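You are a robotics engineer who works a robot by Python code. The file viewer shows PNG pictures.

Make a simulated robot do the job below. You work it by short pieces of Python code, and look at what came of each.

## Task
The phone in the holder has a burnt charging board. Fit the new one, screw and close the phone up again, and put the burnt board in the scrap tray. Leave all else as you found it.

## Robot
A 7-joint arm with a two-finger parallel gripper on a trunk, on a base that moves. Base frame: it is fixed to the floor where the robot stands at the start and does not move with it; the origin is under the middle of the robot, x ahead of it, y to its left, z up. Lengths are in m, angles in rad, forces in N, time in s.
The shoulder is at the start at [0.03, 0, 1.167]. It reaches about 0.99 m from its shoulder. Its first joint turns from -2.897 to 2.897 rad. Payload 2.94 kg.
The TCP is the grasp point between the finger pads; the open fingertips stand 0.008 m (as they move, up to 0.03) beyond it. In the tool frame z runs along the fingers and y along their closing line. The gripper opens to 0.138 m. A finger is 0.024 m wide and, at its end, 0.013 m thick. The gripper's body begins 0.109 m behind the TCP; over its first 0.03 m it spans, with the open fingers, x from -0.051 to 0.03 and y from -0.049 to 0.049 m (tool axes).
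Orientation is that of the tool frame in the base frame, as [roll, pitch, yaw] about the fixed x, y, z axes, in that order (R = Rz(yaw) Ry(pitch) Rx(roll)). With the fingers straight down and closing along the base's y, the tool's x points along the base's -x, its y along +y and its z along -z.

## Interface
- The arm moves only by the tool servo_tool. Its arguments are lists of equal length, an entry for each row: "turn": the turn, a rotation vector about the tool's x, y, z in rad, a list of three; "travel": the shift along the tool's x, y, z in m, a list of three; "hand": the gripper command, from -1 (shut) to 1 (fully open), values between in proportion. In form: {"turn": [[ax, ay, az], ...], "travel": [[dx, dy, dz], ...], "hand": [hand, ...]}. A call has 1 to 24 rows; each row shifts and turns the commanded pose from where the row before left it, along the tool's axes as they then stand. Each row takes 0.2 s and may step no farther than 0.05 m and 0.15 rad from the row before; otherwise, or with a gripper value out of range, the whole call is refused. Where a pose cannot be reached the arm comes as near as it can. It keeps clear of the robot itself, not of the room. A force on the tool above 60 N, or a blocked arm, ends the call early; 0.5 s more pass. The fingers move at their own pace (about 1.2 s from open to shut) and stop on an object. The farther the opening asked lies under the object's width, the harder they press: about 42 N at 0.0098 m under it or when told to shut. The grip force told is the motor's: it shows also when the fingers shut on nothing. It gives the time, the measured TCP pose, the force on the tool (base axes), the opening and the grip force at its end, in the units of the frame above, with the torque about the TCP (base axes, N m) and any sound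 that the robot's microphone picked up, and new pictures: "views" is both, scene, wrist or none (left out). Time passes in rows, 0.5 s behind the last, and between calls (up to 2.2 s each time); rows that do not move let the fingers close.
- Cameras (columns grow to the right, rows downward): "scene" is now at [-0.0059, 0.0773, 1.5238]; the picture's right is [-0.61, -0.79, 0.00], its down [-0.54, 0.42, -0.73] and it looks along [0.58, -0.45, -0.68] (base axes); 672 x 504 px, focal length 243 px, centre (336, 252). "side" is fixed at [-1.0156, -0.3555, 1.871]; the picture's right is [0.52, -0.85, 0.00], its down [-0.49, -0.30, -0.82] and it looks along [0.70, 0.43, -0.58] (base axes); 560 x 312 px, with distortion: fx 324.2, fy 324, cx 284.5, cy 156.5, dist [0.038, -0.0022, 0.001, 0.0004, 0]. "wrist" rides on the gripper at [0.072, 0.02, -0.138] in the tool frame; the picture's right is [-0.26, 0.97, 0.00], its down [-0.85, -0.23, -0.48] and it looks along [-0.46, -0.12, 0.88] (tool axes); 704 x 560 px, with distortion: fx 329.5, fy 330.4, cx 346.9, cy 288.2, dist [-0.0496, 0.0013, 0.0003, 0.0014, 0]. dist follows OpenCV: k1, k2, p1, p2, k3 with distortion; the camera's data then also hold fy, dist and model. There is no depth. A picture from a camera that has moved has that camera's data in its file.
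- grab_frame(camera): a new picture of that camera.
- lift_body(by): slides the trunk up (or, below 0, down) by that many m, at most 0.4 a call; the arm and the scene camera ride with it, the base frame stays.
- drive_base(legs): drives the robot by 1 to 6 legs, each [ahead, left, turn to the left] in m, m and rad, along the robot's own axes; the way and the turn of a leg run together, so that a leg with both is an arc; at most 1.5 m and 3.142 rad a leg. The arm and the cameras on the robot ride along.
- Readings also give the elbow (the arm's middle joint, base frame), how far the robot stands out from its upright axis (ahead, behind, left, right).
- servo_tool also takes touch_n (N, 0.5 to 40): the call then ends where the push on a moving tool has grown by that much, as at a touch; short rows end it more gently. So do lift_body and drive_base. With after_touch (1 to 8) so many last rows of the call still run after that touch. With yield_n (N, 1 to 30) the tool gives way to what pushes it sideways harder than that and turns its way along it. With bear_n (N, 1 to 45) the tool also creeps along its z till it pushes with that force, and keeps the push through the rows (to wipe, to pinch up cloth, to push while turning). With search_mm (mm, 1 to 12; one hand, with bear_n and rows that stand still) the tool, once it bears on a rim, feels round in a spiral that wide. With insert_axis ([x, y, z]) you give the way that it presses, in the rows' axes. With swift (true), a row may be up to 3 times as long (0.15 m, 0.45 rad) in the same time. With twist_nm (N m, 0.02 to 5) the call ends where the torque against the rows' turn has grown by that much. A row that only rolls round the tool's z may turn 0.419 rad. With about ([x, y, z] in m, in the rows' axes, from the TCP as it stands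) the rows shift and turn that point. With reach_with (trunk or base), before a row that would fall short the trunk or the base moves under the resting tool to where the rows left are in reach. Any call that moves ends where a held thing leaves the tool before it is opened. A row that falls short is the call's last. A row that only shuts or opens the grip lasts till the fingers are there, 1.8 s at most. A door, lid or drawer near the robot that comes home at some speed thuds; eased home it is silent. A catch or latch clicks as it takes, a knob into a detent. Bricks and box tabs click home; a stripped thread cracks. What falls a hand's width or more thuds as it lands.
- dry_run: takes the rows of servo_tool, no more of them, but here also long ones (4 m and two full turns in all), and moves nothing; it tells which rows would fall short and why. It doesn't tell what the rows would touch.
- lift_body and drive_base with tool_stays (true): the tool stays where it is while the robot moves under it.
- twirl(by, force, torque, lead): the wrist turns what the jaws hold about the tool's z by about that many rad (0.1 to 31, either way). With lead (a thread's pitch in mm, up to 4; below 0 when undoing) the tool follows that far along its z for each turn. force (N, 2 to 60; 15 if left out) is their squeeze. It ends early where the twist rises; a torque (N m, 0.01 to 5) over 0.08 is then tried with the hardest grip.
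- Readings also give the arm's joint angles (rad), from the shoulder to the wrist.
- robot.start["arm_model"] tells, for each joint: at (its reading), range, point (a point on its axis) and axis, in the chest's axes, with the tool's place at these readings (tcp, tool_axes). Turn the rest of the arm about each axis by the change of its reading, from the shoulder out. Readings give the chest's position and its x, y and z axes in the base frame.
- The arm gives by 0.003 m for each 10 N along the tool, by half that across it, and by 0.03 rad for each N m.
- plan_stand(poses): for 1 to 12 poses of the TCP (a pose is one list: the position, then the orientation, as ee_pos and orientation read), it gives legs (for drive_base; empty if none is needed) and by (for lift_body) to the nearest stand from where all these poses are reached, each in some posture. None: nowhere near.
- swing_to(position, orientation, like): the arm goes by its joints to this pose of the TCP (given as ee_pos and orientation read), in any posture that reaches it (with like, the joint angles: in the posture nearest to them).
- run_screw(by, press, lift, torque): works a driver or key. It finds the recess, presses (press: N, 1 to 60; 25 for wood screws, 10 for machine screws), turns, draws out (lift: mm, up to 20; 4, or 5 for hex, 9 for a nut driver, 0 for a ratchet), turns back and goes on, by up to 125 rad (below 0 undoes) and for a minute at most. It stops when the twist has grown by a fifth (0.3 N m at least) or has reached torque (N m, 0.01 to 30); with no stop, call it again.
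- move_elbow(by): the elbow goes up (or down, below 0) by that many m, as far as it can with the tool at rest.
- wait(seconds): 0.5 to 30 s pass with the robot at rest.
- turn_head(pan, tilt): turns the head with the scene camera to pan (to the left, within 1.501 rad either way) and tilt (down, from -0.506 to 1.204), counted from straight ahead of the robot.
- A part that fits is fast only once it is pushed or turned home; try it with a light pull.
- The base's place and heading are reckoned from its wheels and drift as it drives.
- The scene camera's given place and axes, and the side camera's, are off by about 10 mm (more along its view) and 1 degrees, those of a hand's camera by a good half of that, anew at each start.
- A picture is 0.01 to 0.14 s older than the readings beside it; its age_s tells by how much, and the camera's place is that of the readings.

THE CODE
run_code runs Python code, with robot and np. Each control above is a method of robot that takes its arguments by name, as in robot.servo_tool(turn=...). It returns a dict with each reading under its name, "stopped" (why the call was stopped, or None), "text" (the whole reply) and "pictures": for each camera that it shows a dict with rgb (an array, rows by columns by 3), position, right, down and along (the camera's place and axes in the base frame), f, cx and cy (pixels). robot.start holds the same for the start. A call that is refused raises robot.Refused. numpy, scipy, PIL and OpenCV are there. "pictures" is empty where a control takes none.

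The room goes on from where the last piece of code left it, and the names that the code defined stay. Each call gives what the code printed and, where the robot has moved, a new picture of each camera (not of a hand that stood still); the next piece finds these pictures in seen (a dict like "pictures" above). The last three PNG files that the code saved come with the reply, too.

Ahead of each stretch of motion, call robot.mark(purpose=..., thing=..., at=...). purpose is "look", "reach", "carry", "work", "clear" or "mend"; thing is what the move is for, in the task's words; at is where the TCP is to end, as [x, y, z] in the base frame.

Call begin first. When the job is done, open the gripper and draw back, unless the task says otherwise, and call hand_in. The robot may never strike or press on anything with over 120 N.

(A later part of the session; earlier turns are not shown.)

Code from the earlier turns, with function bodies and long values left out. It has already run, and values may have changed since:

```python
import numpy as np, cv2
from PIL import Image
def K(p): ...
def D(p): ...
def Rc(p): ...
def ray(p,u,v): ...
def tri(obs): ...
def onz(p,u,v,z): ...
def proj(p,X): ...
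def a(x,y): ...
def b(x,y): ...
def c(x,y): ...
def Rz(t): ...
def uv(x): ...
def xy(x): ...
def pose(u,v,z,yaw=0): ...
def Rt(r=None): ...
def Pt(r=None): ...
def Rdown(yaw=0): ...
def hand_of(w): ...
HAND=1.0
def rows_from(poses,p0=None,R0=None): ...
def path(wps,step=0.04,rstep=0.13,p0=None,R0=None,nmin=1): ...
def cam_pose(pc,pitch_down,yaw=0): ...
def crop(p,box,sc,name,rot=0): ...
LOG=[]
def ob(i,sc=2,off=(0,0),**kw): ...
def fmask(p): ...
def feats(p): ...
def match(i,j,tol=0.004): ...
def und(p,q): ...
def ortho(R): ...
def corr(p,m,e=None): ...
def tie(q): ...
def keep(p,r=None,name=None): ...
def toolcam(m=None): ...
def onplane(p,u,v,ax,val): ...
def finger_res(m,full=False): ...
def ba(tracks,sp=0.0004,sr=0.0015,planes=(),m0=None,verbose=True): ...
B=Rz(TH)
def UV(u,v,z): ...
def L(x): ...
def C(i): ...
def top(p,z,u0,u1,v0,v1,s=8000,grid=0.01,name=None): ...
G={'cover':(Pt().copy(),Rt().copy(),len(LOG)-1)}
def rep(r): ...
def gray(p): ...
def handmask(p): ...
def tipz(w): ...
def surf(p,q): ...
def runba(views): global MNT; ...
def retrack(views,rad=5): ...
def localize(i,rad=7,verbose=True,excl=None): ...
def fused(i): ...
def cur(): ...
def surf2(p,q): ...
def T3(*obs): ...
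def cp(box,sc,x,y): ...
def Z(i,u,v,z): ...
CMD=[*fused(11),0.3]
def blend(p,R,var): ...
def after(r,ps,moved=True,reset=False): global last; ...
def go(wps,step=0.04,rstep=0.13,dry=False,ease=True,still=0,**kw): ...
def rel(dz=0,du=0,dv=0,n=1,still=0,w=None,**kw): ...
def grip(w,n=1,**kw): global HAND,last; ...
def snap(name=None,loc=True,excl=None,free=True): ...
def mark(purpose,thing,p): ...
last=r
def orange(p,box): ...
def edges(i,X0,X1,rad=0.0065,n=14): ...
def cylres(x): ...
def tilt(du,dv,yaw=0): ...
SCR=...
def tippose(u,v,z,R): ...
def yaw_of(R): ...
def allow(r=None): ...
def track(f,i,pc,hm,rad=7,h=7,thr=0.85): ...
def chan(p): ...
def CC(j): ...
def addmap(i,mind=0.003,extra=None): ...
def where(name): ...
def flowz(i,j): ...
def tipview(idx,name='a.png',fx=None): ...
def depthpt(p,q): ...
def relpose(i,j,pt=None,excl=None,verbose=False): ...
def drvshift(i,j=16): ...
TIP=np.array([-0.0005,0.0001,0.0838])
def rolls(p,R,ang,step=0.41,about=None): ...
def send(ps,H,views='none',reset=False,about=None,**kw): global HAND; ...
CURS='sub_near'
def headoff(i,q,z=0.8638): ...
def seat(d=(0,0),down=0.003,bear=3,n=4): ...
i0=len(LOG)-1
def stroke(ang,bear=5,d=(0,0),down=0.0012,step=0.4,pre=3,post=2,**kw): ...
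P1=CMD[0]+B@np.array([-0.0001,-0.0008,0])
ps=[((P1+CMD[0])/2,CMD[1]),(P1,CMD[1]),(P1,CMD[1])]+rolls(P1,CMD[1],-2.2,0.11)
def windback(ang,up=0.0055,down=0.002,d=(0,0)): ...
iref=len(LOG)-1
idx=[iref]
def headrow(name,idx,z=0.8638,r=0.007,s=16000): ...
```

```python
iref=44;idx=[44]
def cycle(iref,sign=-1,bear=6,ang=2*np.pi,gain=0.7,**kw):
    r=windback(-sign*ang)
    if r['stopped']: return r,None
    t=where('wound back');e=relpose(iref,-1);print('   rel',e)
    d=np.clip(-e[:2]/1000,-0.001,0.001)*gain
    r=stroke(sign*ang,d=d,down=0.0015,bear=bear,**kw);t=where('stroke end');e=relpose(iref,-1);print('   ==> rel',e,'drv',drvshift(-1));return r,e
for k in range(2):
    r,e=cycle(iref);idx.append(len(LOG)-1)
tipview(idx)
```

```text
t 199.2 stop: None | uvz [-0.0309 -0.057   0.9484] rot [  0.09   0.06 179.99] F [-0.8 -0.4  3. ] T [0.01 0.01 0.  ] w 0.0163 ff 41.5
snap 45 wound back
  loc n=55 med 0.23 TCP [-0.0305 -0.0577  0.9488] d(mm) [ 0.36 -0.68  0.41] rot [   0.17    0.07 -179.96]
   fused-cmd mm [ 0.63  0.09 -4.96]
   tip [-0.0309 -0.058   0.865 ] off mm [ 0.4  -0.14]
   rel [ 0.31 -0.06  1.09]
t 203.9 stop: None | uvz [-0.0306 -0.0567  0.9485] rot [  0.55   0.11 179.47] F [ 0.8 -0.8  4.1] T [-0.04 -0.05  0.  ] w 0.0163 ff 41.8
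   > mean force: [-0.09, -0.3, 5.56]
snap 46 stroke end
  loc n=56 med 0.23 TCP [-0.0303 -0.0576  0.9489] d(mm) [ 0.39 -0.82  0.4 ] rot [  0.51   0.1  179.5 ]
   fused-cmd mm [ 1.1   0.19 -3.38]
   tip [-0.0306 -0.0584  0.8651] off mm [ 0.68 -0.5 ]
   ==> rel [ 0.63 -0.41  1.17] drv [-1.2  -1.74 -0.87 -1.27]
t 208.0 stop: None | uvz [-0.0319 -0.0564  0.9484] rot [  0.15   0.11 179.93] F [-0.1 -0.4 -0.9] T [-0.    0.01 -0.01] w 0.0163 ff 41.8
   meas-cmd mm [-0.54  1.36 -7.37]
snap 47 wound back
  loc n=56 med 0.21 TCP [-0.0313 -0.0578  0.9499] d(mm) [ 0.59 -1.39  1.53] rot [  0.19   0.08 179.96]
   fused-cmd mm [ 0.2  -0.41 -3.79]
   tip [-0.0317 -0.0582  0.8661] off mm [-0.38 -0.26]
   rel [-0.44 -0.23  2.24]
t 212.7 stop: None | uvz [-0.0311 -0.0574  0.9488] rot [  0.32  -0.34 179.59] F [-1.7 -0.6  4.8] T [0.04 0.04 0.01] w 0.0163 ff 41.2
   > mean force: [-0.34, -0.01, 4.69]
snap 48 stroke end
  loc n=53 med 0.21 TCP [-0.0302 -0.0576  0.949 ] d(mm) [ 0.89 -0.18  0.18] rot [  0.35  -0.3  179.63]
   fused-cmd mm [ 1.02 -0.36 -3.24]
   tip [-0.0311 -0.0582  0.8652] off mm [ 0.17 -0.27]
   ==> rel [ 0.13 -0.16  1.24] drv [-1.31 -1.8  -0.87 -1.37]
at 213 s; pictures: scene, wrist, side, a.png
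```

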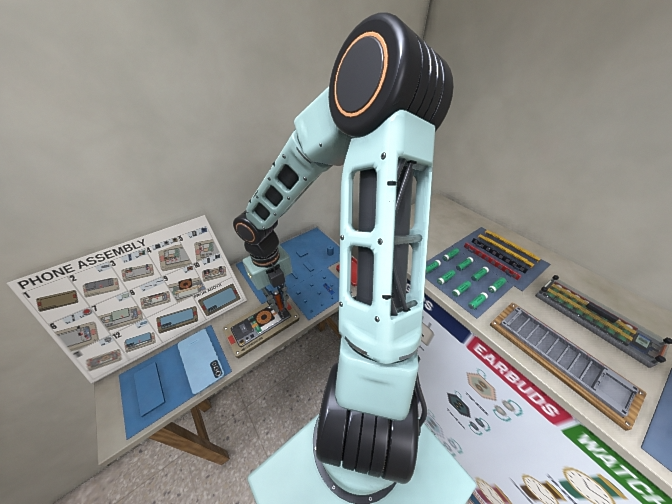

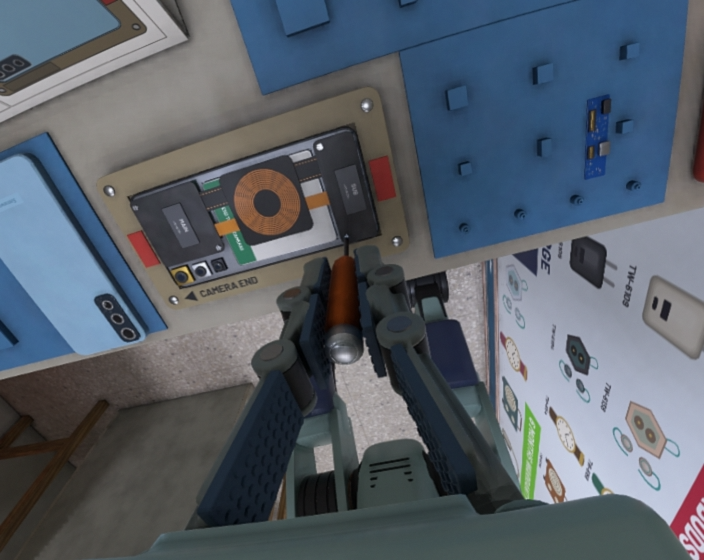

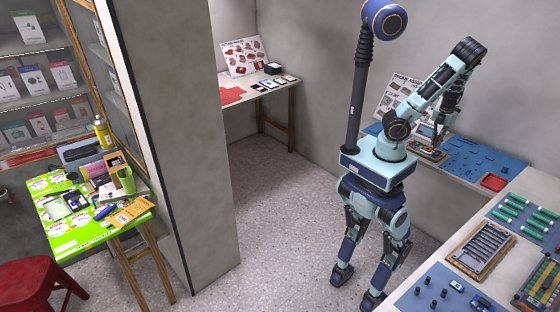

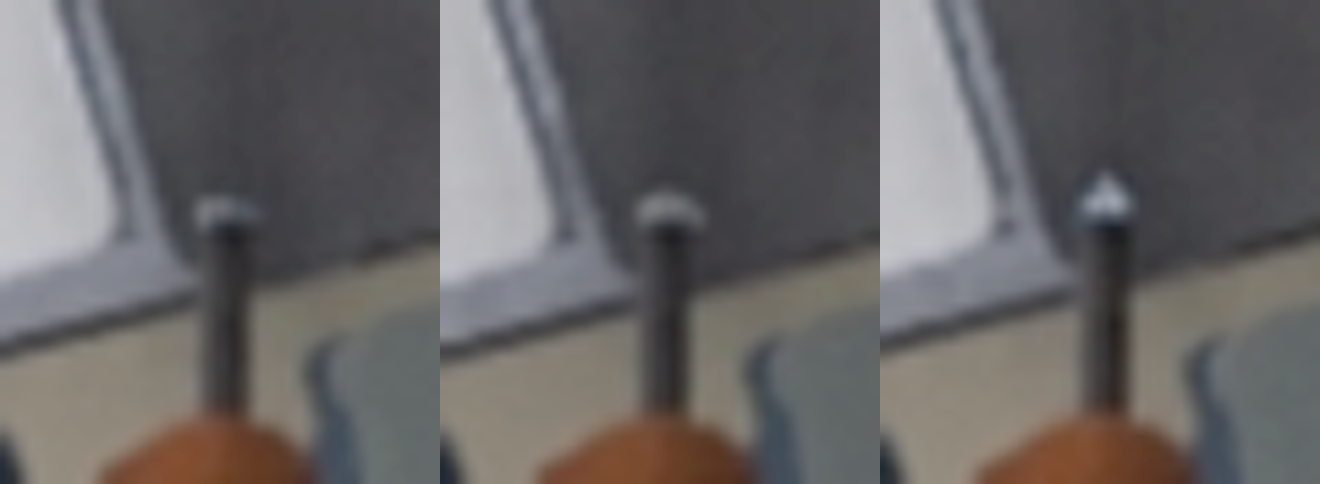

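```python
from scipy.ndimage import map_coordinates as mc
def findhead(i,uv0,z=0.8638,rad=0.0019,win=0.0012,sector=None):
    s_=20000;r=0.005;im=top(C(i),z,uv0[0]-r,uv0[0]+r,uv0[1]-r,uv0[1]+r,s_,0).astype('f4').mean(2);im=np.log(im+25);c=r*s_-.5
    th=np.linspace(0,2*np.pi,48,endpoint=False);best=None
    def sc(dy,dx):
        f=lambda rr:mc(im,[c+dy+rr*s_*np.sin(th),c+dx+rr*s_*np.cos(th)],order=1)
        return np.sqrt(np.clip(f(rad-0.00045)-f(rad+0.00045),0,None)).mean()
    g=np.arange(-win*s_,win*s_+1,1.);Sx=np.array([[sc(a_,b_) for b_ in g] for a_ in g]);w=np.clip(Sx-Sx.max()*0.93,0,None)
    dy=(w.sum(1)@g)/w.sum();dx=(w.sum(0)@g)/w.sum();return np.array([uv0[0]-dy/s_,uv0[1]-dx/s_])
for n_ in SCR: print(n_,[(findhead(i,SCR[n_])*1000).round(2) for i in(10,17,20,37)])
TIP=np.array([0.0002,0.0002,0.0838])
def toscrew(name,ztip=0.869,wind=2*np.pi,purpose='work',thing='plate screw'):
    global CURS
    Pf,Rf=fused(-1);CMD[0]=Pf-[0,0,0.003];CMD[1]=ortho(Rf+Rt());CMD[2]=0.4;CURS=name
    R0=CMD[1];Rv=Rdown(yaw_of(R0));P1=CMD[0]+[0,0,0.011];P2=tippose(*SCR[name],ztip+0.0045,Rv)
    mark(purpose,thing,P2-[0,0,0.01]);n=int(np.ceil(np.linalg.norm(P2-P1)/0.04))
    ps=[(P1,R0)]+[(P1+(P2-P1)*(k+1)/n,Rv) for k in range(n)]+(rolls(P2,Rv,wind) if wind else []);Pq,R1=ps[-1];ps+=[(Pq-[0,0,0.002],R1),(Pq-[0,0,0.004],R1),(Pq-[0,0,0.0045],R1)]
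    r=send(ps,[HAND]*len(ps),about=TIP);t=where('over '+name);return t
t=toscrew('main_near',thing='MAIN plate screw');h=findhead(-1,SCR[CURS]);print(h,t,(h-t[:2])*1000);tipview([-1])
```

```text
sub_far [array([ 30.67, -58.07]), array([ 30.7, -58.1]), array([ 30.61, -57.84]), array([ 30.85, -58.18])]
sub_near [array([-31.25, -57.72]), array([-31.23, -57.9 ]), array([-31.24, -57.63]), array([-30.77, -58.04])]
main_near [array([-13.  ,  33.46]), array([-13.01,  33.41]), array([-13.04,  33.46]), array([-13.  ,  33.45])]
main_far [array([30.55, 76.62]), array([30.6, 76.7]), array([30.54, 76.65]), array([30.57, 76.61])]
t 217.8 stop: None | uvz [-0.0154  0.0342  0.953 ] rot [ -0.26   0.4  179.76] F [-0.5  0.4 -0.7] T [-0.    0.01 -0.03] w 0.0163 ff 41.8
   meas-cmd mm [-2.18  0.4   0.2 ]
snap 49 over main_near
  loc n=27 med 0.23 TCP [-0.0144  0.0331  0.9529] d(mm) [ 0.99 -1.06 -0.12] rot [ -0.21   0.44 179.89]
   fused-cmd mm [-0.44 -0.79  0.01]
   tip [-0.0135  0.0333  0.8691] off mm [-0.54 -0.35]
[-0.013   0.0332] [-0.0135  0.0333  0.8691] [ 0.5424 -0.0149]
at 218 s; pictures: scene, wrist, side, a.png
```

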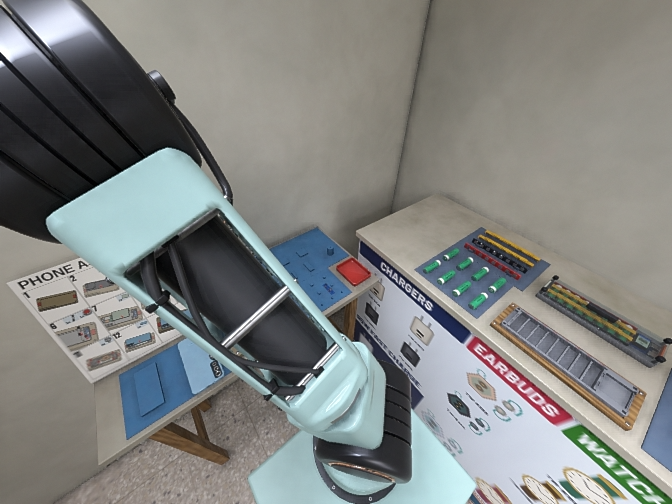

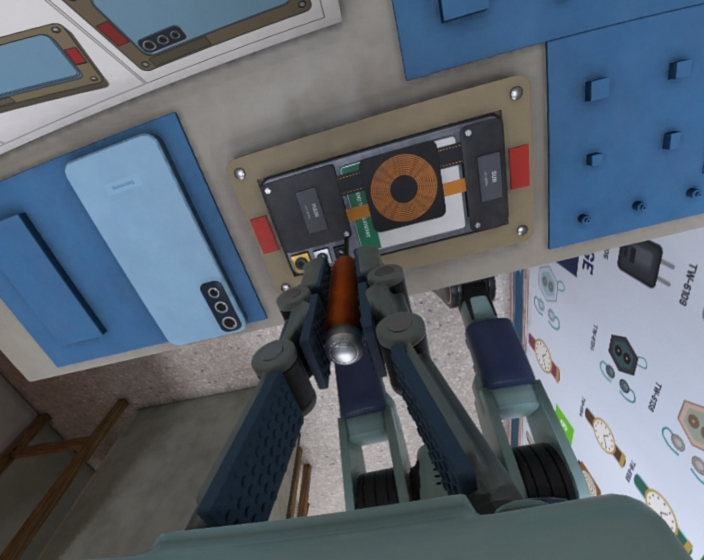

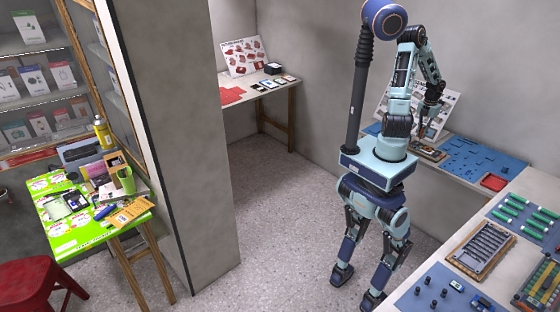

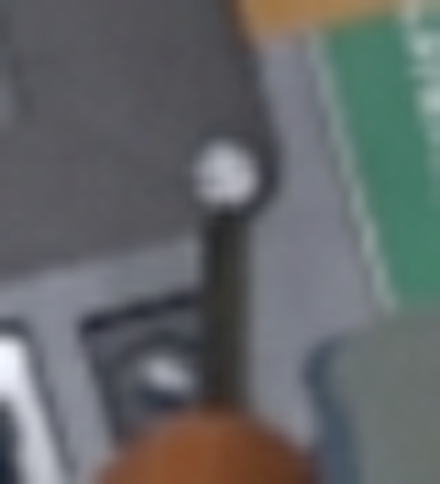

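```python
Image.fromarray(np.vstack([headrow('sub_far',[10,17,37,49]),headrow('sub_near',[10,17,37,49])])).save('b.png')
ih=len(LOG)-1;dh=h-t[:2]
def offnow(): 
    e=relpose(ih,-1);o=np.r_[e[:2]-dh*1000,L(fused(ih)[0]+fused(ih)[1]@TIP)[2]*1000+e[2]];print('   ==> tip-head mm, z',o.round(2));return o
r=seat(dh,down=0.004,bear=3);t=where('seated');o=offnow();idx=[len(LOG)-1]
r=stroke(-2*np.pi,d=-o[:2]/1000,down=0,bear=6);t=where('stroke end');o=offnow();idx.append(len(LOG)-1);print(drvshift(-1))
tipview(idx)
```

```text
t 219.1 stop: None | uvz [-0.016   0.0335  0.9473] rot [ -0.26   0.52 179.88] F [-0.2 -0.1  3. ] T [ 0.01  0.04 -0.01] w 0.0163 ff 42.4
   > mean force: [-0.42, 0.59, 3.19]
snap 50 seated
  loc n=24 med 0.27 TCP [-0.0146  0.0335  0.9475] d(mm) [ 1.44 -0.01  0.2 ] rot [ -0.26   0.62 179.93]
   fused-cmd mm [-1.15 -0.44 -1.37]
   tip [-0.0134  0.0337  0.8637] off mm [-0.45  0.06]
   ==> tip-head mm, z [ -0.36   0.5  863.85]
t 224.0 stop: None | uvz [-0.0145  0.0335  0.9482] rot [ -0.03   0.17 179.88] F [-0.8  0.4  8. ] T [-0.03  0.02 -0.04] w 0.0163 ff 41.7
   > mean force: [-0.96, 0.07, 5.81]
snap 51 stroke end
  loc n=24 med 0.25 TCP [-0.0135  0.0334  0.9479] d(mm) [ 1.05 -0.15 -0.27] rot [ -0.11   0.28 179.85]
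   fused-cmd mm [-0.44 -0.05 -0.94]
   tip [-0.0129  0.0333  0.8641] off mm [ 0.13 -0.27]
   ==> tip-head mm, z [  0.16   0.12 864.13]
[-1.23 -2.07 -0.52 -1.  ]
at 224 s; pictures: scene, wrist, side, b.png, a.png
```

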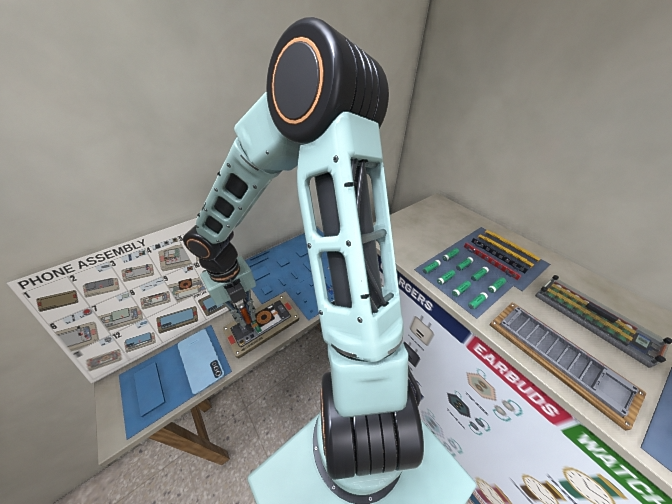

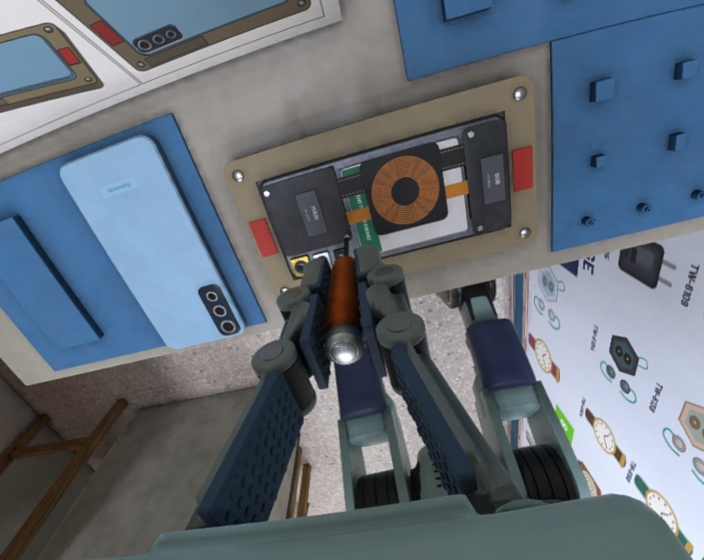

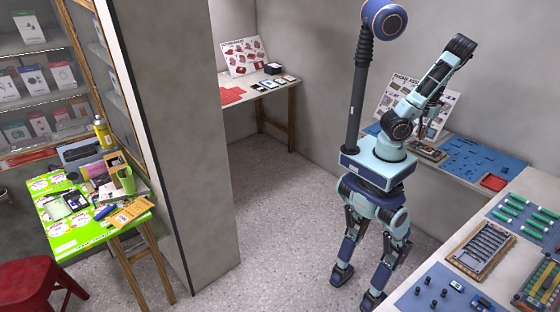

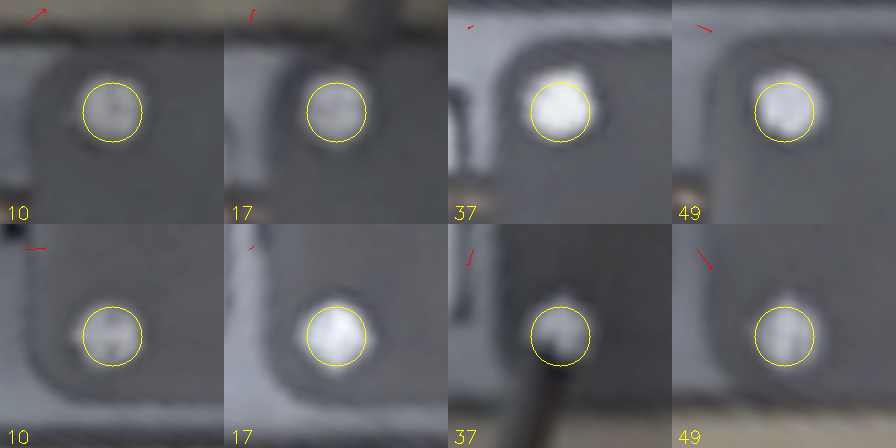

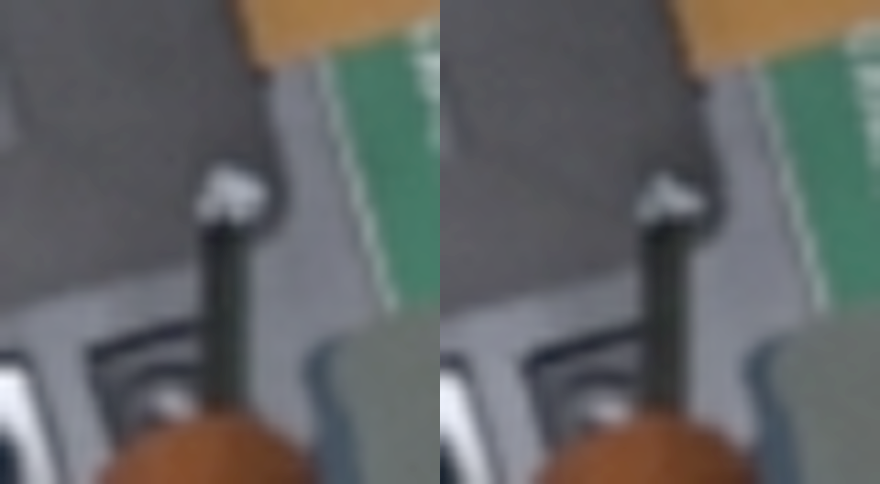

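```python
def cycle(sign=-1,bear=6,ang=2*np.pi,gain=0.7,up=0.0065,**kw):
    r=windback(-sign*ang,up=up)
    if r['stopped']: return r,None
    p=snap('wound back');o=offnow()
    d=np.clip(-o[:2]/1000,-0.001,0.001)*gain
    r=stroke(sign*ang,d=d,down=0.002,bear=bear,**kw);p=snap('stroke end');o=offnow();return r,o
for k in range(3):
    r,o=cycle();idx.append(len(LOG)-1)
    if r['stopped']: break
print(drvshift(-1));tipview(idx)
```

```text
t 228.2 stop: None | uvz [-0.0146  0.0333  0.9504] rot [  0.03   0.34 179.99] F [ 0.2  0.1 -0.3] T [0.01 0.02 0.  ] w 0.0163 ff 41.9
   meas-cmd mm [-1.53 -0.12 -2.97]
snap 52 wound back
  loc n=27 med 0.27 TCP [-0.0134  0.0334  0.9501] d(mm) [ 1.13  0.15 -0.29] rot [  0.04   0.32 179.88]
   fused-cmd mm [ 0.06  0.06 -2.35]
   ==> tip-head mm, z [  0.27   0.05 866.3 ]
t 232.9 stop: None | uvz [-0.0144  0.0339  0.9494] rot [ -0.09   0.34 179.88] F [-0.8 -0.9  5.3] T [-0.01  0.05 -0.02] w 0.0163 ff 41.6
   > mean force: [0.0, 0.49, 5.74]
snap 53 stroke end
  loc n=25 med 0.29 TCP [-0.0136  0.0335  0.9485] d(mm) [ 0.88 -0.38 -0.91] rot [ -0.02   0.37 179.79]
   fused-cmd mm [ 0.14  0.14 -1.97]
   ==> tip-head mm, z [  0.23   0.14 864.59]
t 237.0 stop: None | uvz [-0.0148  0.0325  0.9519] rot [ -0.32   0.46 179.88] F [ 0.7  0.5 -0.1] T [-0.    0.01  0.  ] w 0.0163 ff 42.0
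   meas-cmd mm [-1.05 -0.83 -3.06]
snap 54 wound back
  loc n=25 med 0.36 TCP [-0.0145  0.0325  0.9508] d(mm) [ 0.26 -0.04 -1.1 ] rot [  -0.29    0.46 -179.96]
   fused-cmd mm [-0.5  -0.64 -3.33]
   ==> tip-head mm, z [ -0.57  -0.42 866.8 ]
t 241.7 stop: None | uvz [-0.0137  0.0335  0.9473] rot [  0.02   0.57 179.82] F [-1.1  0.3  8. ] T [-0.1   0.08 -0.01] w 0.0163 ff 41.7
   > mean force: [-1.27, 0.06, 5.68]
snap 55 stroke end
  loc n=26 med 0.34 TCP [-0.014   0.0336  0.9487] d(mm) [-0.3   0.1   1.41] rot [  0.04   0.52 179.78]
   fused-cmd mm [-0.4   0.16 -3.42]
   ==> tip-head mm, z [ -0.03   0.16 865.06]
t 245.8 stop: None | uvz [-0.0144  0.0334  0.9505] rot [ -0.09   0.46 179.82] F [ 1.4  0.1 -0.4] T [-0.    0.01 -0.01] w 0.0163 ff 41.9
   meas-cmd mm [-0.8  -0.05 -6.13]
snap 56 wound back
  loc n=28 med 0.28 TCP [-0.0139  0.0336  0.9508] d(mm) [0.45 0.24 0.34] rot [ -0.04   0.45 179.93]
   fused-cmd mm [-0.14  0.2  -4.24]
   ==> tip-head mm, z [ -0.06   0.31 867.03]
t 250.5 stop: None | uvz [-0.0143  0.0327  0.9489] rot [ -0.15   0.34 179.65] F [-1.1 -0.4  5.2] T [-0.06  0.08 -0.01] w 0.0163 ff 41.6
   > mean force: [-0.78, -0.03, 4.99]
snap 57 stroke end
  loc n=26 med 0.30 TCP [-0.0133  0.0332  0.9491] d(mm) [0.93 0.54 0.21] rot [ -0.07   0.41 179.57]
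   fused-cmd mm [ 0.39  0.02 -3.97]
   ==> tip-head mm, z [  0.52   0.02 865.26]
[-1.25 -2.44 -0.49 -1.23]
at 251 s; pictures: scene, wrist, side, a.png
```

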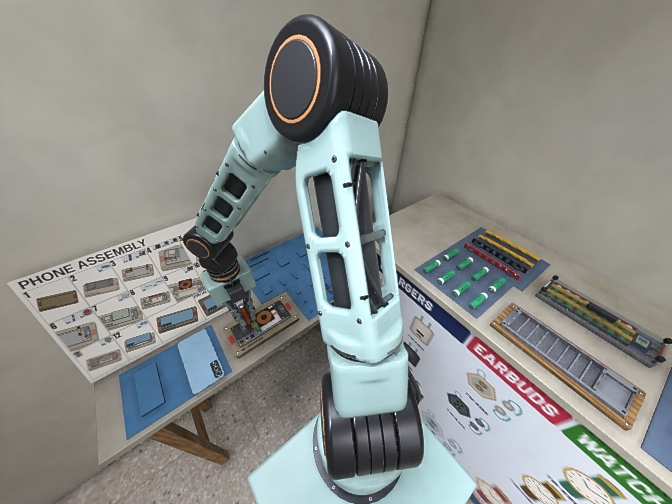

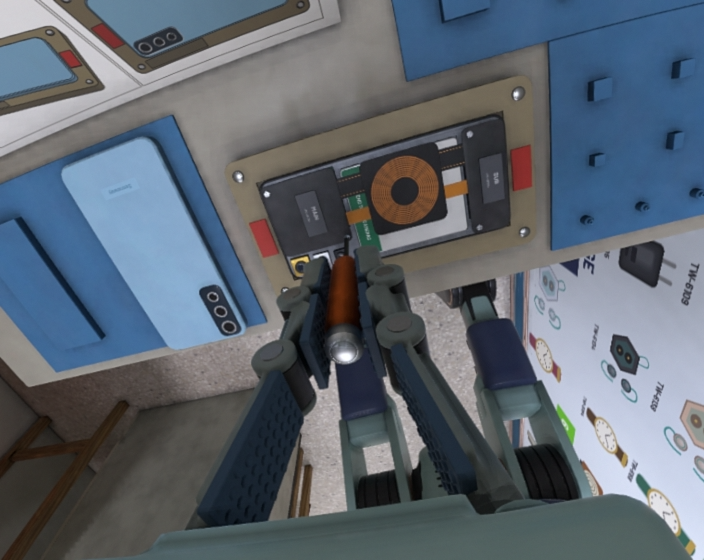

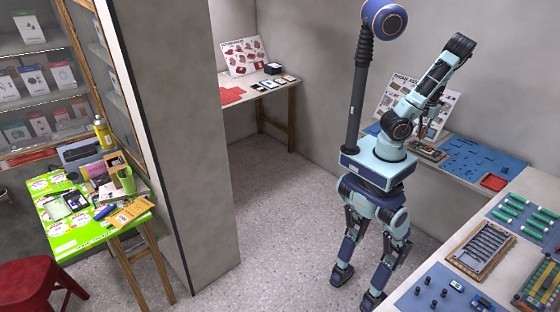

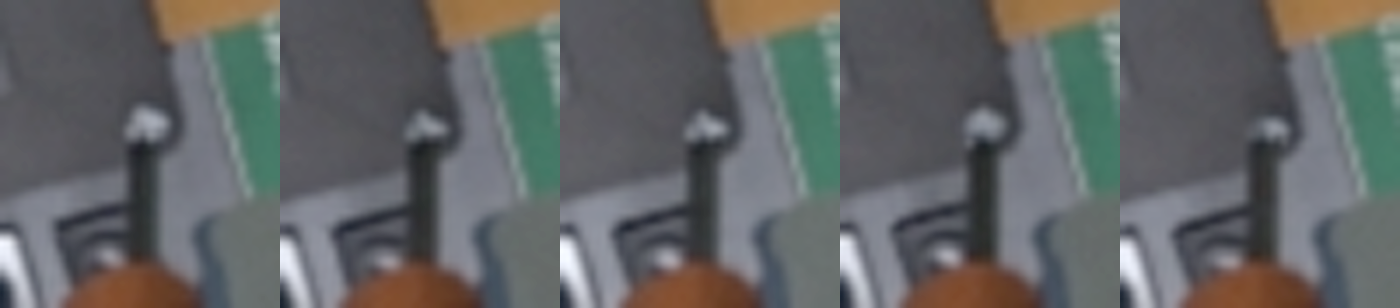

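```python
SCR['main_far']=np.array([0.0306,0.0766])
t=toscrew('main_far',thing='MAIN plate screw');h=findhead(-1,SCR[CURS]);print(h,t,(h-t[:2])*1000)
ih=len(LOG)-1;dh=h-t[:2];idx=[ih]
if np.linalg.norm(dh)<0.002:
    r=seat(dh,down=0.004,bear=3);p=snap('seated');o=offnow();idx.append(len(LOG)-1)
    r=stroke(-2*np.pi,d=-o[:2]/1000,down=0,bear=6);p=snap('stroke end');o=offnow();idx.append(len(LOG)-1)
    for k in range(3):
        if r['stopped']: break
        r,o=cycle();idx.append(len(LOG)-1)
print(drvshift(-1),last['elbow'],last['joint angles']);tipview(idx)
```

```text
t 255.2 stop: None | uvz [0.0293 0.0764 0.9527] rot [ -0.15  -0.11 179.82] F [-0.9  0.1  0.1] T [ 0.    0.03 -0.01] w 0.0163 ff 41.7
   meas-cmd mm [-1.07 -0.37 -0.1 ]
snap 58 over main_far
  loc n=27 med 0.23 TCP [0.0302 0.0762 0.9528] d(mm) [ 0.88 -0.25  0.1 ] rot [ -0.13  -0.08 179.77]
   fused-cmd mm [ 0.17 -0.5   0.03]
   tip [0.0303 0.0762 0.869 ] off mm [-0.3  -0.43]
[0.0307 0.0769] [0.0303 0.0762 0.869 ] [0.4206 0.7461]
t 256.6 stop: None | uvz [0.0299 0.0758 0.9481] rot [ -0.15  -0.11 179.93] F [0.1 0.1 2.6] T [ 0.02  0.06 -0.01] w 0.0163 ff 41.7
   > mean force: [-0.06, 0.33, 3.69]
snap 59 seated
  loc n=26 med 0.28 TCP [0.0302 0.0761 0.948 ] d(mm) [ 0.35  0.37 -0.13] rot [ -0.15  -0.09 179.94]
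   fused-cmd mm [-0.27 -1.31 -0.8 ]
   ==> tip-head mm, z [ -0.43  -0.72 864.09]
t 261.3 stop: None | uvz [0.03   0.0777 0.9495] rot [ -0.03   0.   179.93] F [-0.1 -1.1  5.2] T [-0.08  0.05 -0.01] w 0.0163 ff 41.9
   > mean force: [-0.44, -0.49, 5.98]
snap 60 stroke end
  loc n=26 med 0.27 TCP [0.0305 0.0768 0.9483] d(mm) [ 0.49 -0.86 -1.2 ] rot [ -0.1   -0.01 179.75]
   fused-cmd mm [-0.41 -1.33 -0.46]
   ==> tip-head mm, z [ -0.05  -0.12 864.38]
t 265.6 stop: None | uvz [0.0304 0.0774 0.9511] rot [ -0.26  -0.11 179.93] F [-0.8 -0.2 -1.2] T [ 0.02 -0.   -0.01] w 0.0163 ff 42.0
   meas-cmd mm [-0.5  -0.76 -2.17]
snap 61 wound back
  loc n=26 med 0.26 TCP [0.0311 0.0761 0.9505] d(mm) [ 0.71 -1.28 -0.61] rot [ -0.16  -0.09 179.86]
   fused-cmd mm [ 0.36 -1.81 -2.12]
   ==> tip-head mm, z [  0.46  -0.79 866.62]
t 270.3 stop: None | uvz [0.03   0.077  0.9491] rot [  0.09   0.   179.99] F [-1.  -0.5  4.3] T [-0.01  0.09  0.  ] w 0.0163 ff 41.9
   > mean force: [-1.37, -0.61, 6.04]
snap 62 stroke end
  loc n=26 med 0.28 TCP [0.0306 0.0771 0.9488] d(mm) [ 0.64  0.05 -0.26] rot [  0.19  -0.12 179.66]
   fused-cmd mm [ 0.19 -1.37 -1.77]
   ==> tip-head mm, z [ -0.05  -0.15 864.84]
t 274.4 stop: None | uvz [0.0303 0.0776 0.9507] rot [ -0.15  -0.11 179.99] F [-0.4  0.6 -0.2] T [ 0.02 -0.01 -0.05] w 0.0163 ff 42.0
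   meas-cmd mm [-0.09 -0.89 -4.42]
snap 63 wound back
  loc n=27 med 0.27 TCP [0.0314 0.078  0.9511] d(mm) [1.11 0.41 0.37] rot [ -0.11  -0.11 179.9 ]
   fused-cmd mm [ 1.04 -0.24 -2.86]
   ==> tip-head mm, z [  0.79   1.09 867.15]
t 279.2 stop: None | uvz [0.0308 0.0771 0.9494] rot [  0.02   0.06 179.76] F [-1.4 -0.2  6.9] T [-0.02  0.09  0.04] w 0.0163 ff 42.1
   > mean force: [-0.54, -0.03, 6.01]
snap 64 stroke end
  loc n=26 med 0.31 TCP [0.0305 0.0773 0.9494] d(mm) [-0.26  0.18 -0.04] rot [  0.12   0.06 179.61]
   fused-cmd mm [ 0.69 -0.26 -2.57]
   ==> tip-head mm, z [  0.14   0.07 865.31]
t 283.2 stop: None | uvz [0.0296 0.0775 0.9513] rot [  0.09   0.06 179.82] F [0.2 1.  1.2] T [-0.02 -0.01  0.  ] w 0.0163 ff 41.8
   meas-cmd mm [-0.21 -0.06 -5.13]
snap 65 wound back
  loc n=27 med 0.25 TCP [0.031  0.0772 0.9517] d(mm) [ 1.39 -0.24  0.37] rot [ -0.03   0.12 179.73]
   fused-cmd mm [ 1.24 -0.28 -3.47]
   ==> tip-head mm, z [  0.68   0.16 867.98]
t 288.0 stop: None | uvz [0.0301 0.0772 0.9492] rot [ -0.09  -0.11 179.76] F [ 0.1 -0.9  5.8] T [-0.01  0.06 -0.04] w 0.0163 ff 42.2
   > mean force: [-0.25, -0.59, 6.39]
snap 66 stroke end
  loc n=26 med 0.22 TCP [0.0312 0.0769 0.9494] d(mm) [ 1.07 -0.28  0.19] rot [ -0.04  -0.1  179.68]
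   fused-cmd mm [ 1.88 -0.48 -3.75]
   ==> tip-head mm, z [  0.55  -0.12 865.53]
[-1.46 -3.2  -1.24 -2.51] [0.4545, -0.2617, 1.4425] [0.396, 0.623, 0.761, 1.962, -0.597, 0.798, -2.433]
at 288 s; pictures: scene, wrist, side, a.png
```

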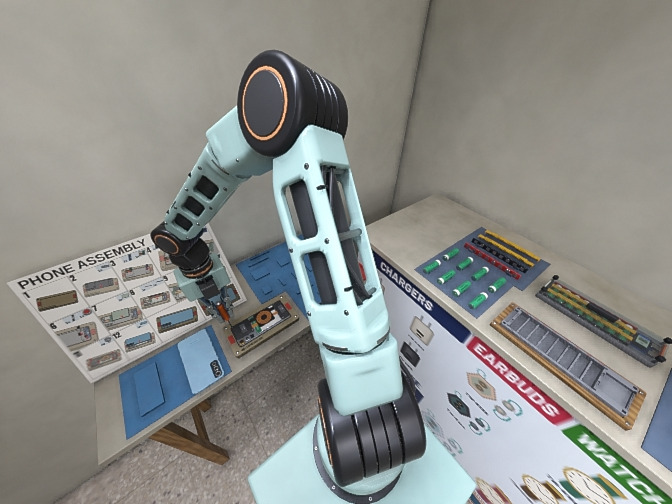

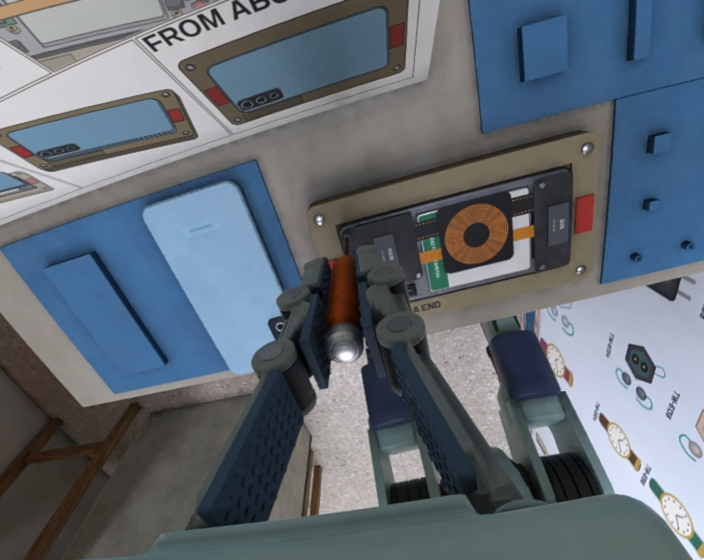

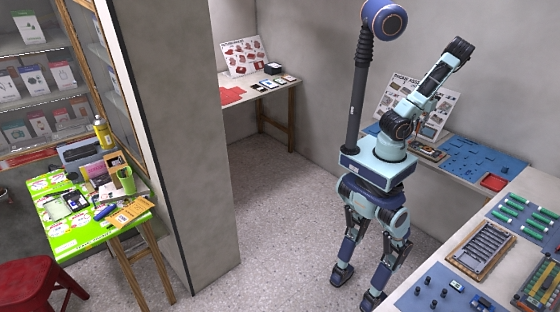

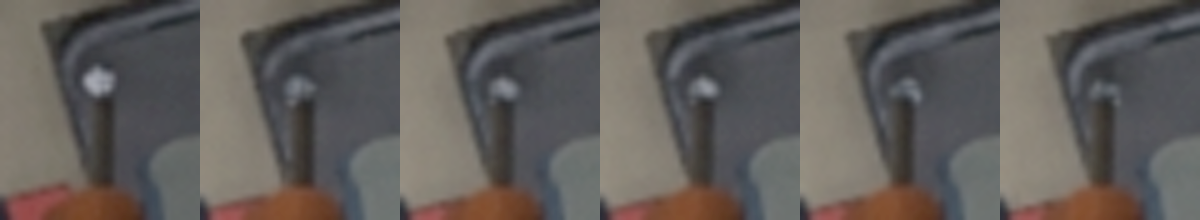

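```python
Pf,Rf=fused(-1);CMD[0]=Pf-[0,0,0.003];CMD[1]=ortho(Rf+Rt());CMD[2]=0.4
TIP=np.array([0.0002,0.0002,0.0845]);CUP=np.array([0.1235,-0.3548])
Ya=Rdown(np.radians(100));Yb=Rdown(np.radians(20))
W=[(CMD[0]+[0,0,0.022],CMD[1],None,0.012),(tippose(0.07,-0.15,0.90,Ya),Ya),(tippose(*CUP,0.897,Yb),Yb),(tippose(*CUP,0.885,Yb),Yb,None,0.006)]
mark('carry','screwdriver',tippose(*CUP,0.845,Yb));go(W,rstep=0.148)
p=snap('over cup');tipview([16,-1]);crop(p,(300,190,400,290),9,'b.png')
```

```text
t 293.1 stop: None | uvz [ 0.1245 -0.3533  0.9678] rot [-0.38 -0.06 20.02] F [ 0.9 -0.  -0.3] T [ 0.04 -0.01  0.01] w 0.0163 ff 41.8
   meas-cmd mm [ 0.74  1.59 -1.7 ]
snap 67 over cup
  loc n=28 med 0.21 TCP [ 0.1238 -0.3535  0.9686] d(mm) [-0.65 -0.16  0.76] rot [-0.28 -0.01 20.03]
   fused-cmd mm [-0.25  0.69 -0.14]
at 293 s; pictures: scene, wrist, side, a.png, b.png
```

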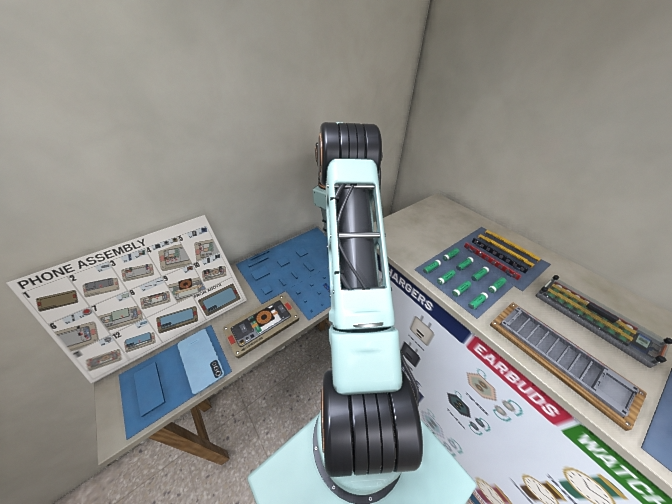

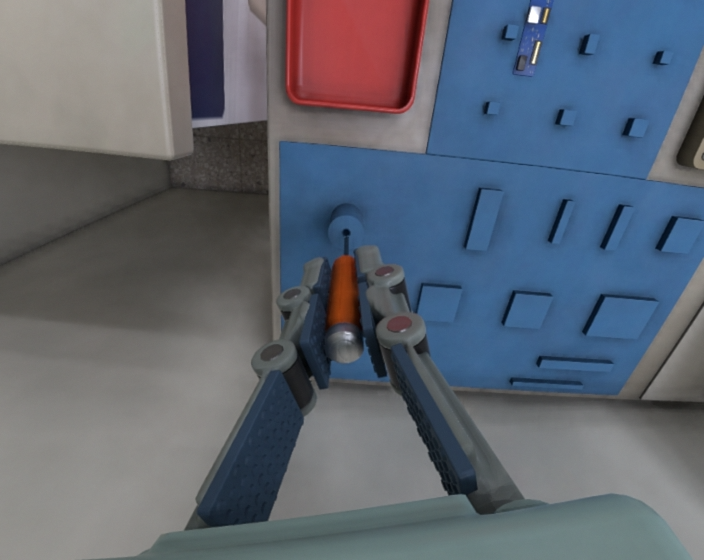

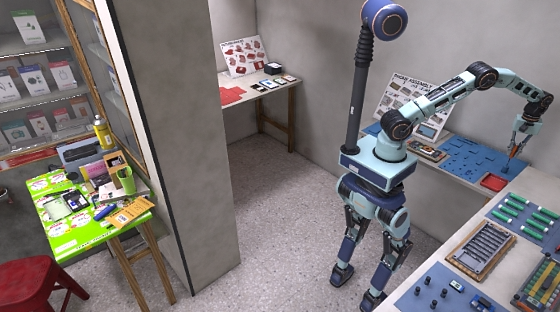

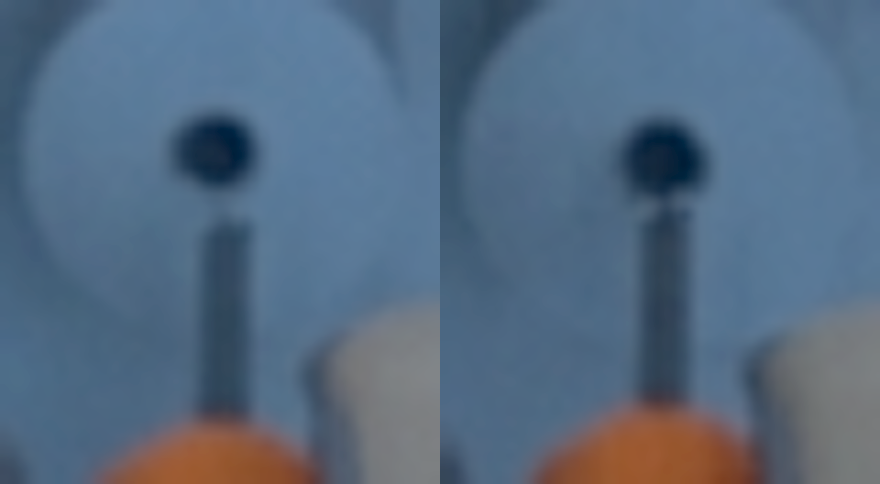

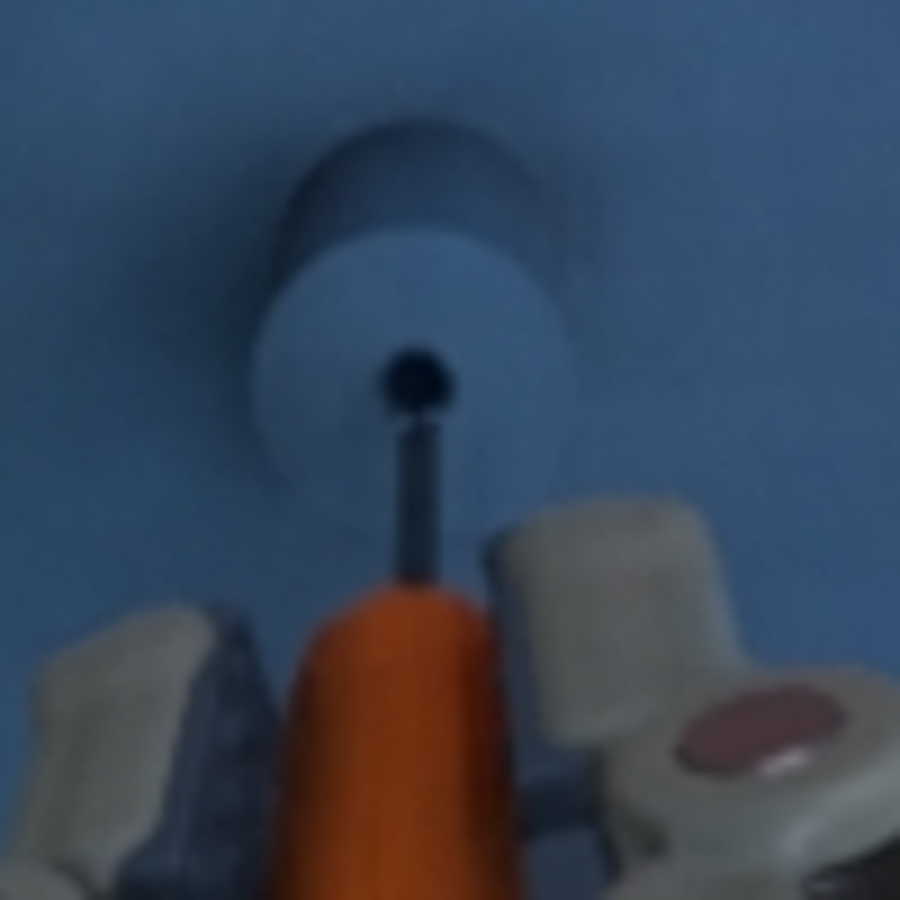

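```python
qh=cp((300,190),9,416,382)
o=[(11,*cp((100,325),6,522,307)),(16,*cp((290,170),6,333,369)),(67,*qh)];x,e=T3(*o);print(x,e)
h=Z(67,*qh,x[2]);Pf,Rf=fused(67);TIP=np.array([0.0004,0.0002,0.0845]);t=L(Pf+Rf@TIP);d=(h-t)[:2];print(h,t,d*1000)
CUP=h[:2]
if np.linalg.norm(d)<0.003:
    P1=CMD[0]+B@np.array([d[0]-0.0003,d[1],-0.003]);ps=[(P1,CMD[1])]+[(P1-[0,0,0.003*k],CMD[1]) for k in range(1,16)]
    r=send(ps,[HAND]*len(ps),touch_n=3.5)
    p=snap('in cup')
```

```text
[ 0.1228 -0.3544  0.8782] [0.0002, 0.0002, 0.0003]
[ 0.1226 -0.3543  0.8782] [ 0.1236 -0.3538  0.8841] [-0.9683 -0.4512]
t 296.9 stop: stopped in row 16: the force on the tool changed by as much as was asked; the commanded pose now lies on the row's line, as far along as the tool got | uvz [ 0.1227 -0.355   0.9275] rot [ 0.21 -0.23 20.25] F [-0.7 -0.3  1.2] T [-0.02 -0.02  0.01] w 0.0163 ff 41.8
snap 68 in cup
  loc n=28 med 0.24 TCP [ 0.1226 -0.3553  0.9276] d(mm) [-0.08 -0.29  0.06] rot [ 0.18 -0.19 20.19]
   fused-cmd mm [-0.2  -0.68  0.06]
at 297 s; pictures: scene, wrist, side
```

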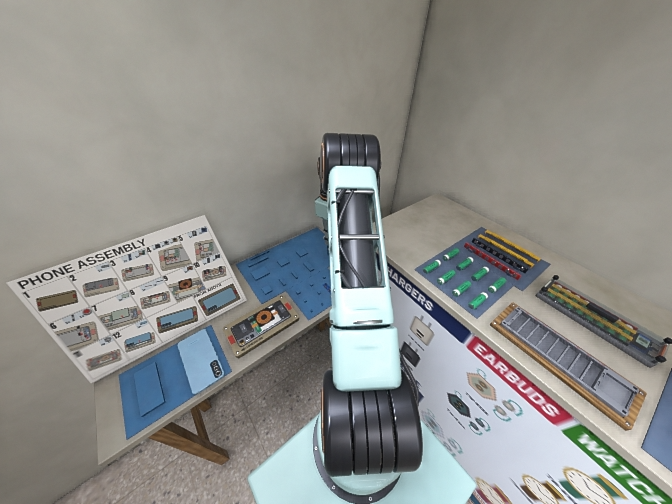

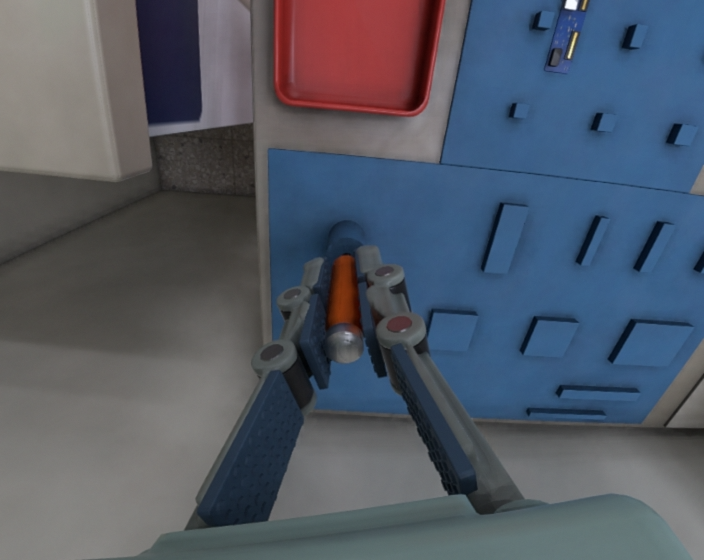

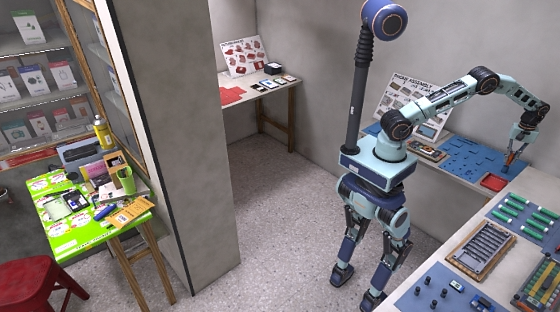

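```python
G['driver2']=(Pt().copy(),Rt().copy(),len(LOG)-1)
mark('clear','screwdriver',UV(0.1226,-0.355,1.005));grip(0.04,1);p=snap('driver released')
def sweep(u0,u1,v0,v1,views,zs=np.arange(0.850,0.868,0.00025),s=5000):
    sc=[]
    def vis(i):
        q=proj(C(i),[UV(u,v,0.86) for u in(u0,u1) for v in(v0,v1)]+[UV((u0+u1)/2,(v0+v1)/2,.86)]).round().astype(int);hm=HM.setdefault(i,None)
        if hm is None: hm=HM[i]=handmask(LOG[i])
        return all(3<=a<700 and 3<=b_<556 and not hm[b_,a] and not(i>15 and 320<a<372 and 228<b_<400) for a,b_ in q)
    V=[i for i in views if vis(i)]
    for z in zs:
        I=[]
        for i in V:
            a_=np.log(top(CC(i),z,u0,u1,v0,v1,s,0).astype('f4')+20);a_=a_-cv2.GaussianBlur(a_,(0,0),6);a_=a_.ravel();I.append(a_/np.linalg.norm(a_))
        I=np.array(I);M=I@I.T;sc.append((M.sum()-len(V))/(len(V)*(len(V)-1)))
    k=int(np.argmax(sc));return round(zs[k],4),round(float(sc[k]),2),len(V)
HM={};VS=[8,10,11,17,18,20,21,23,24,37,39,49,58]
for n_,b_ in dict(text=(-0.05,-0.043,0.03,0.06),redL=(-0.017,0.017,0.088,0.10),redR=(-0.017,0.017,-0.10,-0.088),mainlabel=(-0.008,0.028,0.042,0.064),sublabel=(-0.017,0.018,-0.079,-0.06),coil=(-0.005,0.02,-0.025,0.0),
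   flexO_L=(-0.008,0.006,0.016,0.027),flexO_R=(-0.008,0.006,-0.05,-0.041),flexB_L=(0.012,0.028,0.016,0.027),flexB_R=(0.012,0.028,-0.05,-0.041),batt=(-0.028,-0.008,0.009,0.023),cam1=(-0.034,-0.019,0.065,0.08),cam2=(-0.033,-0.02,0.05,0.062),cam3=(-0.032,-0.02,0.036,0.047)).items():
    print(n_,sweep(*b_,VS))
```

```text
t 297.6 stop: None | uvz [ 0.1227 -0.355   0.9275] rot [ 0.21 -0.23 20.25] F [ 0.  -0.1 -0.5] T [-0.01 -0.02  0.01] w 0.0397 ff 0.0
   > mean force: [0.1, -0.12, 0.16]
snap 69 driver released
  loc n=25 med 0.28 TCP [ 0.1226 -0.3553  0.9276] d(mm) [-0.1  -0.31  0.09] rot [ 0.18 -0.19 20.2 ]
   fused-cmd mm [-0.22 -0.71  0.09]
text (np.float64(0.8562), 0.95, 9)
redL (np.float64(0.8567), 0.92, 6)
redR (np.float64(0.8562), 0.87, 9)
mainlabel (np.float64(0.8637), 0.91, 8)
sublabel (np.float64(0.8635), 0.85, 8)
coil (np.float64(0.8625), 0.86, 12)
flexO_L (np.float64(0.861), 0.85, 10)
flexO_R (np.float64(0.8612), 0.96, 10)
flexB_L (np.float64(0.8612), 0.83, 11)
flexB_R (np.float64(0.8615), 0.91, 10)
batt (np.float64(0.861), 0.88, 9)
cam1 (np.float64(0.8617), 0.6, 9)
cam2 (np.float64(0.8615), 0.68, 9)
cam3 (np.float64(0.8585), 0.69, 9)
at 298 s; pictures: scene, wrist, side
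```

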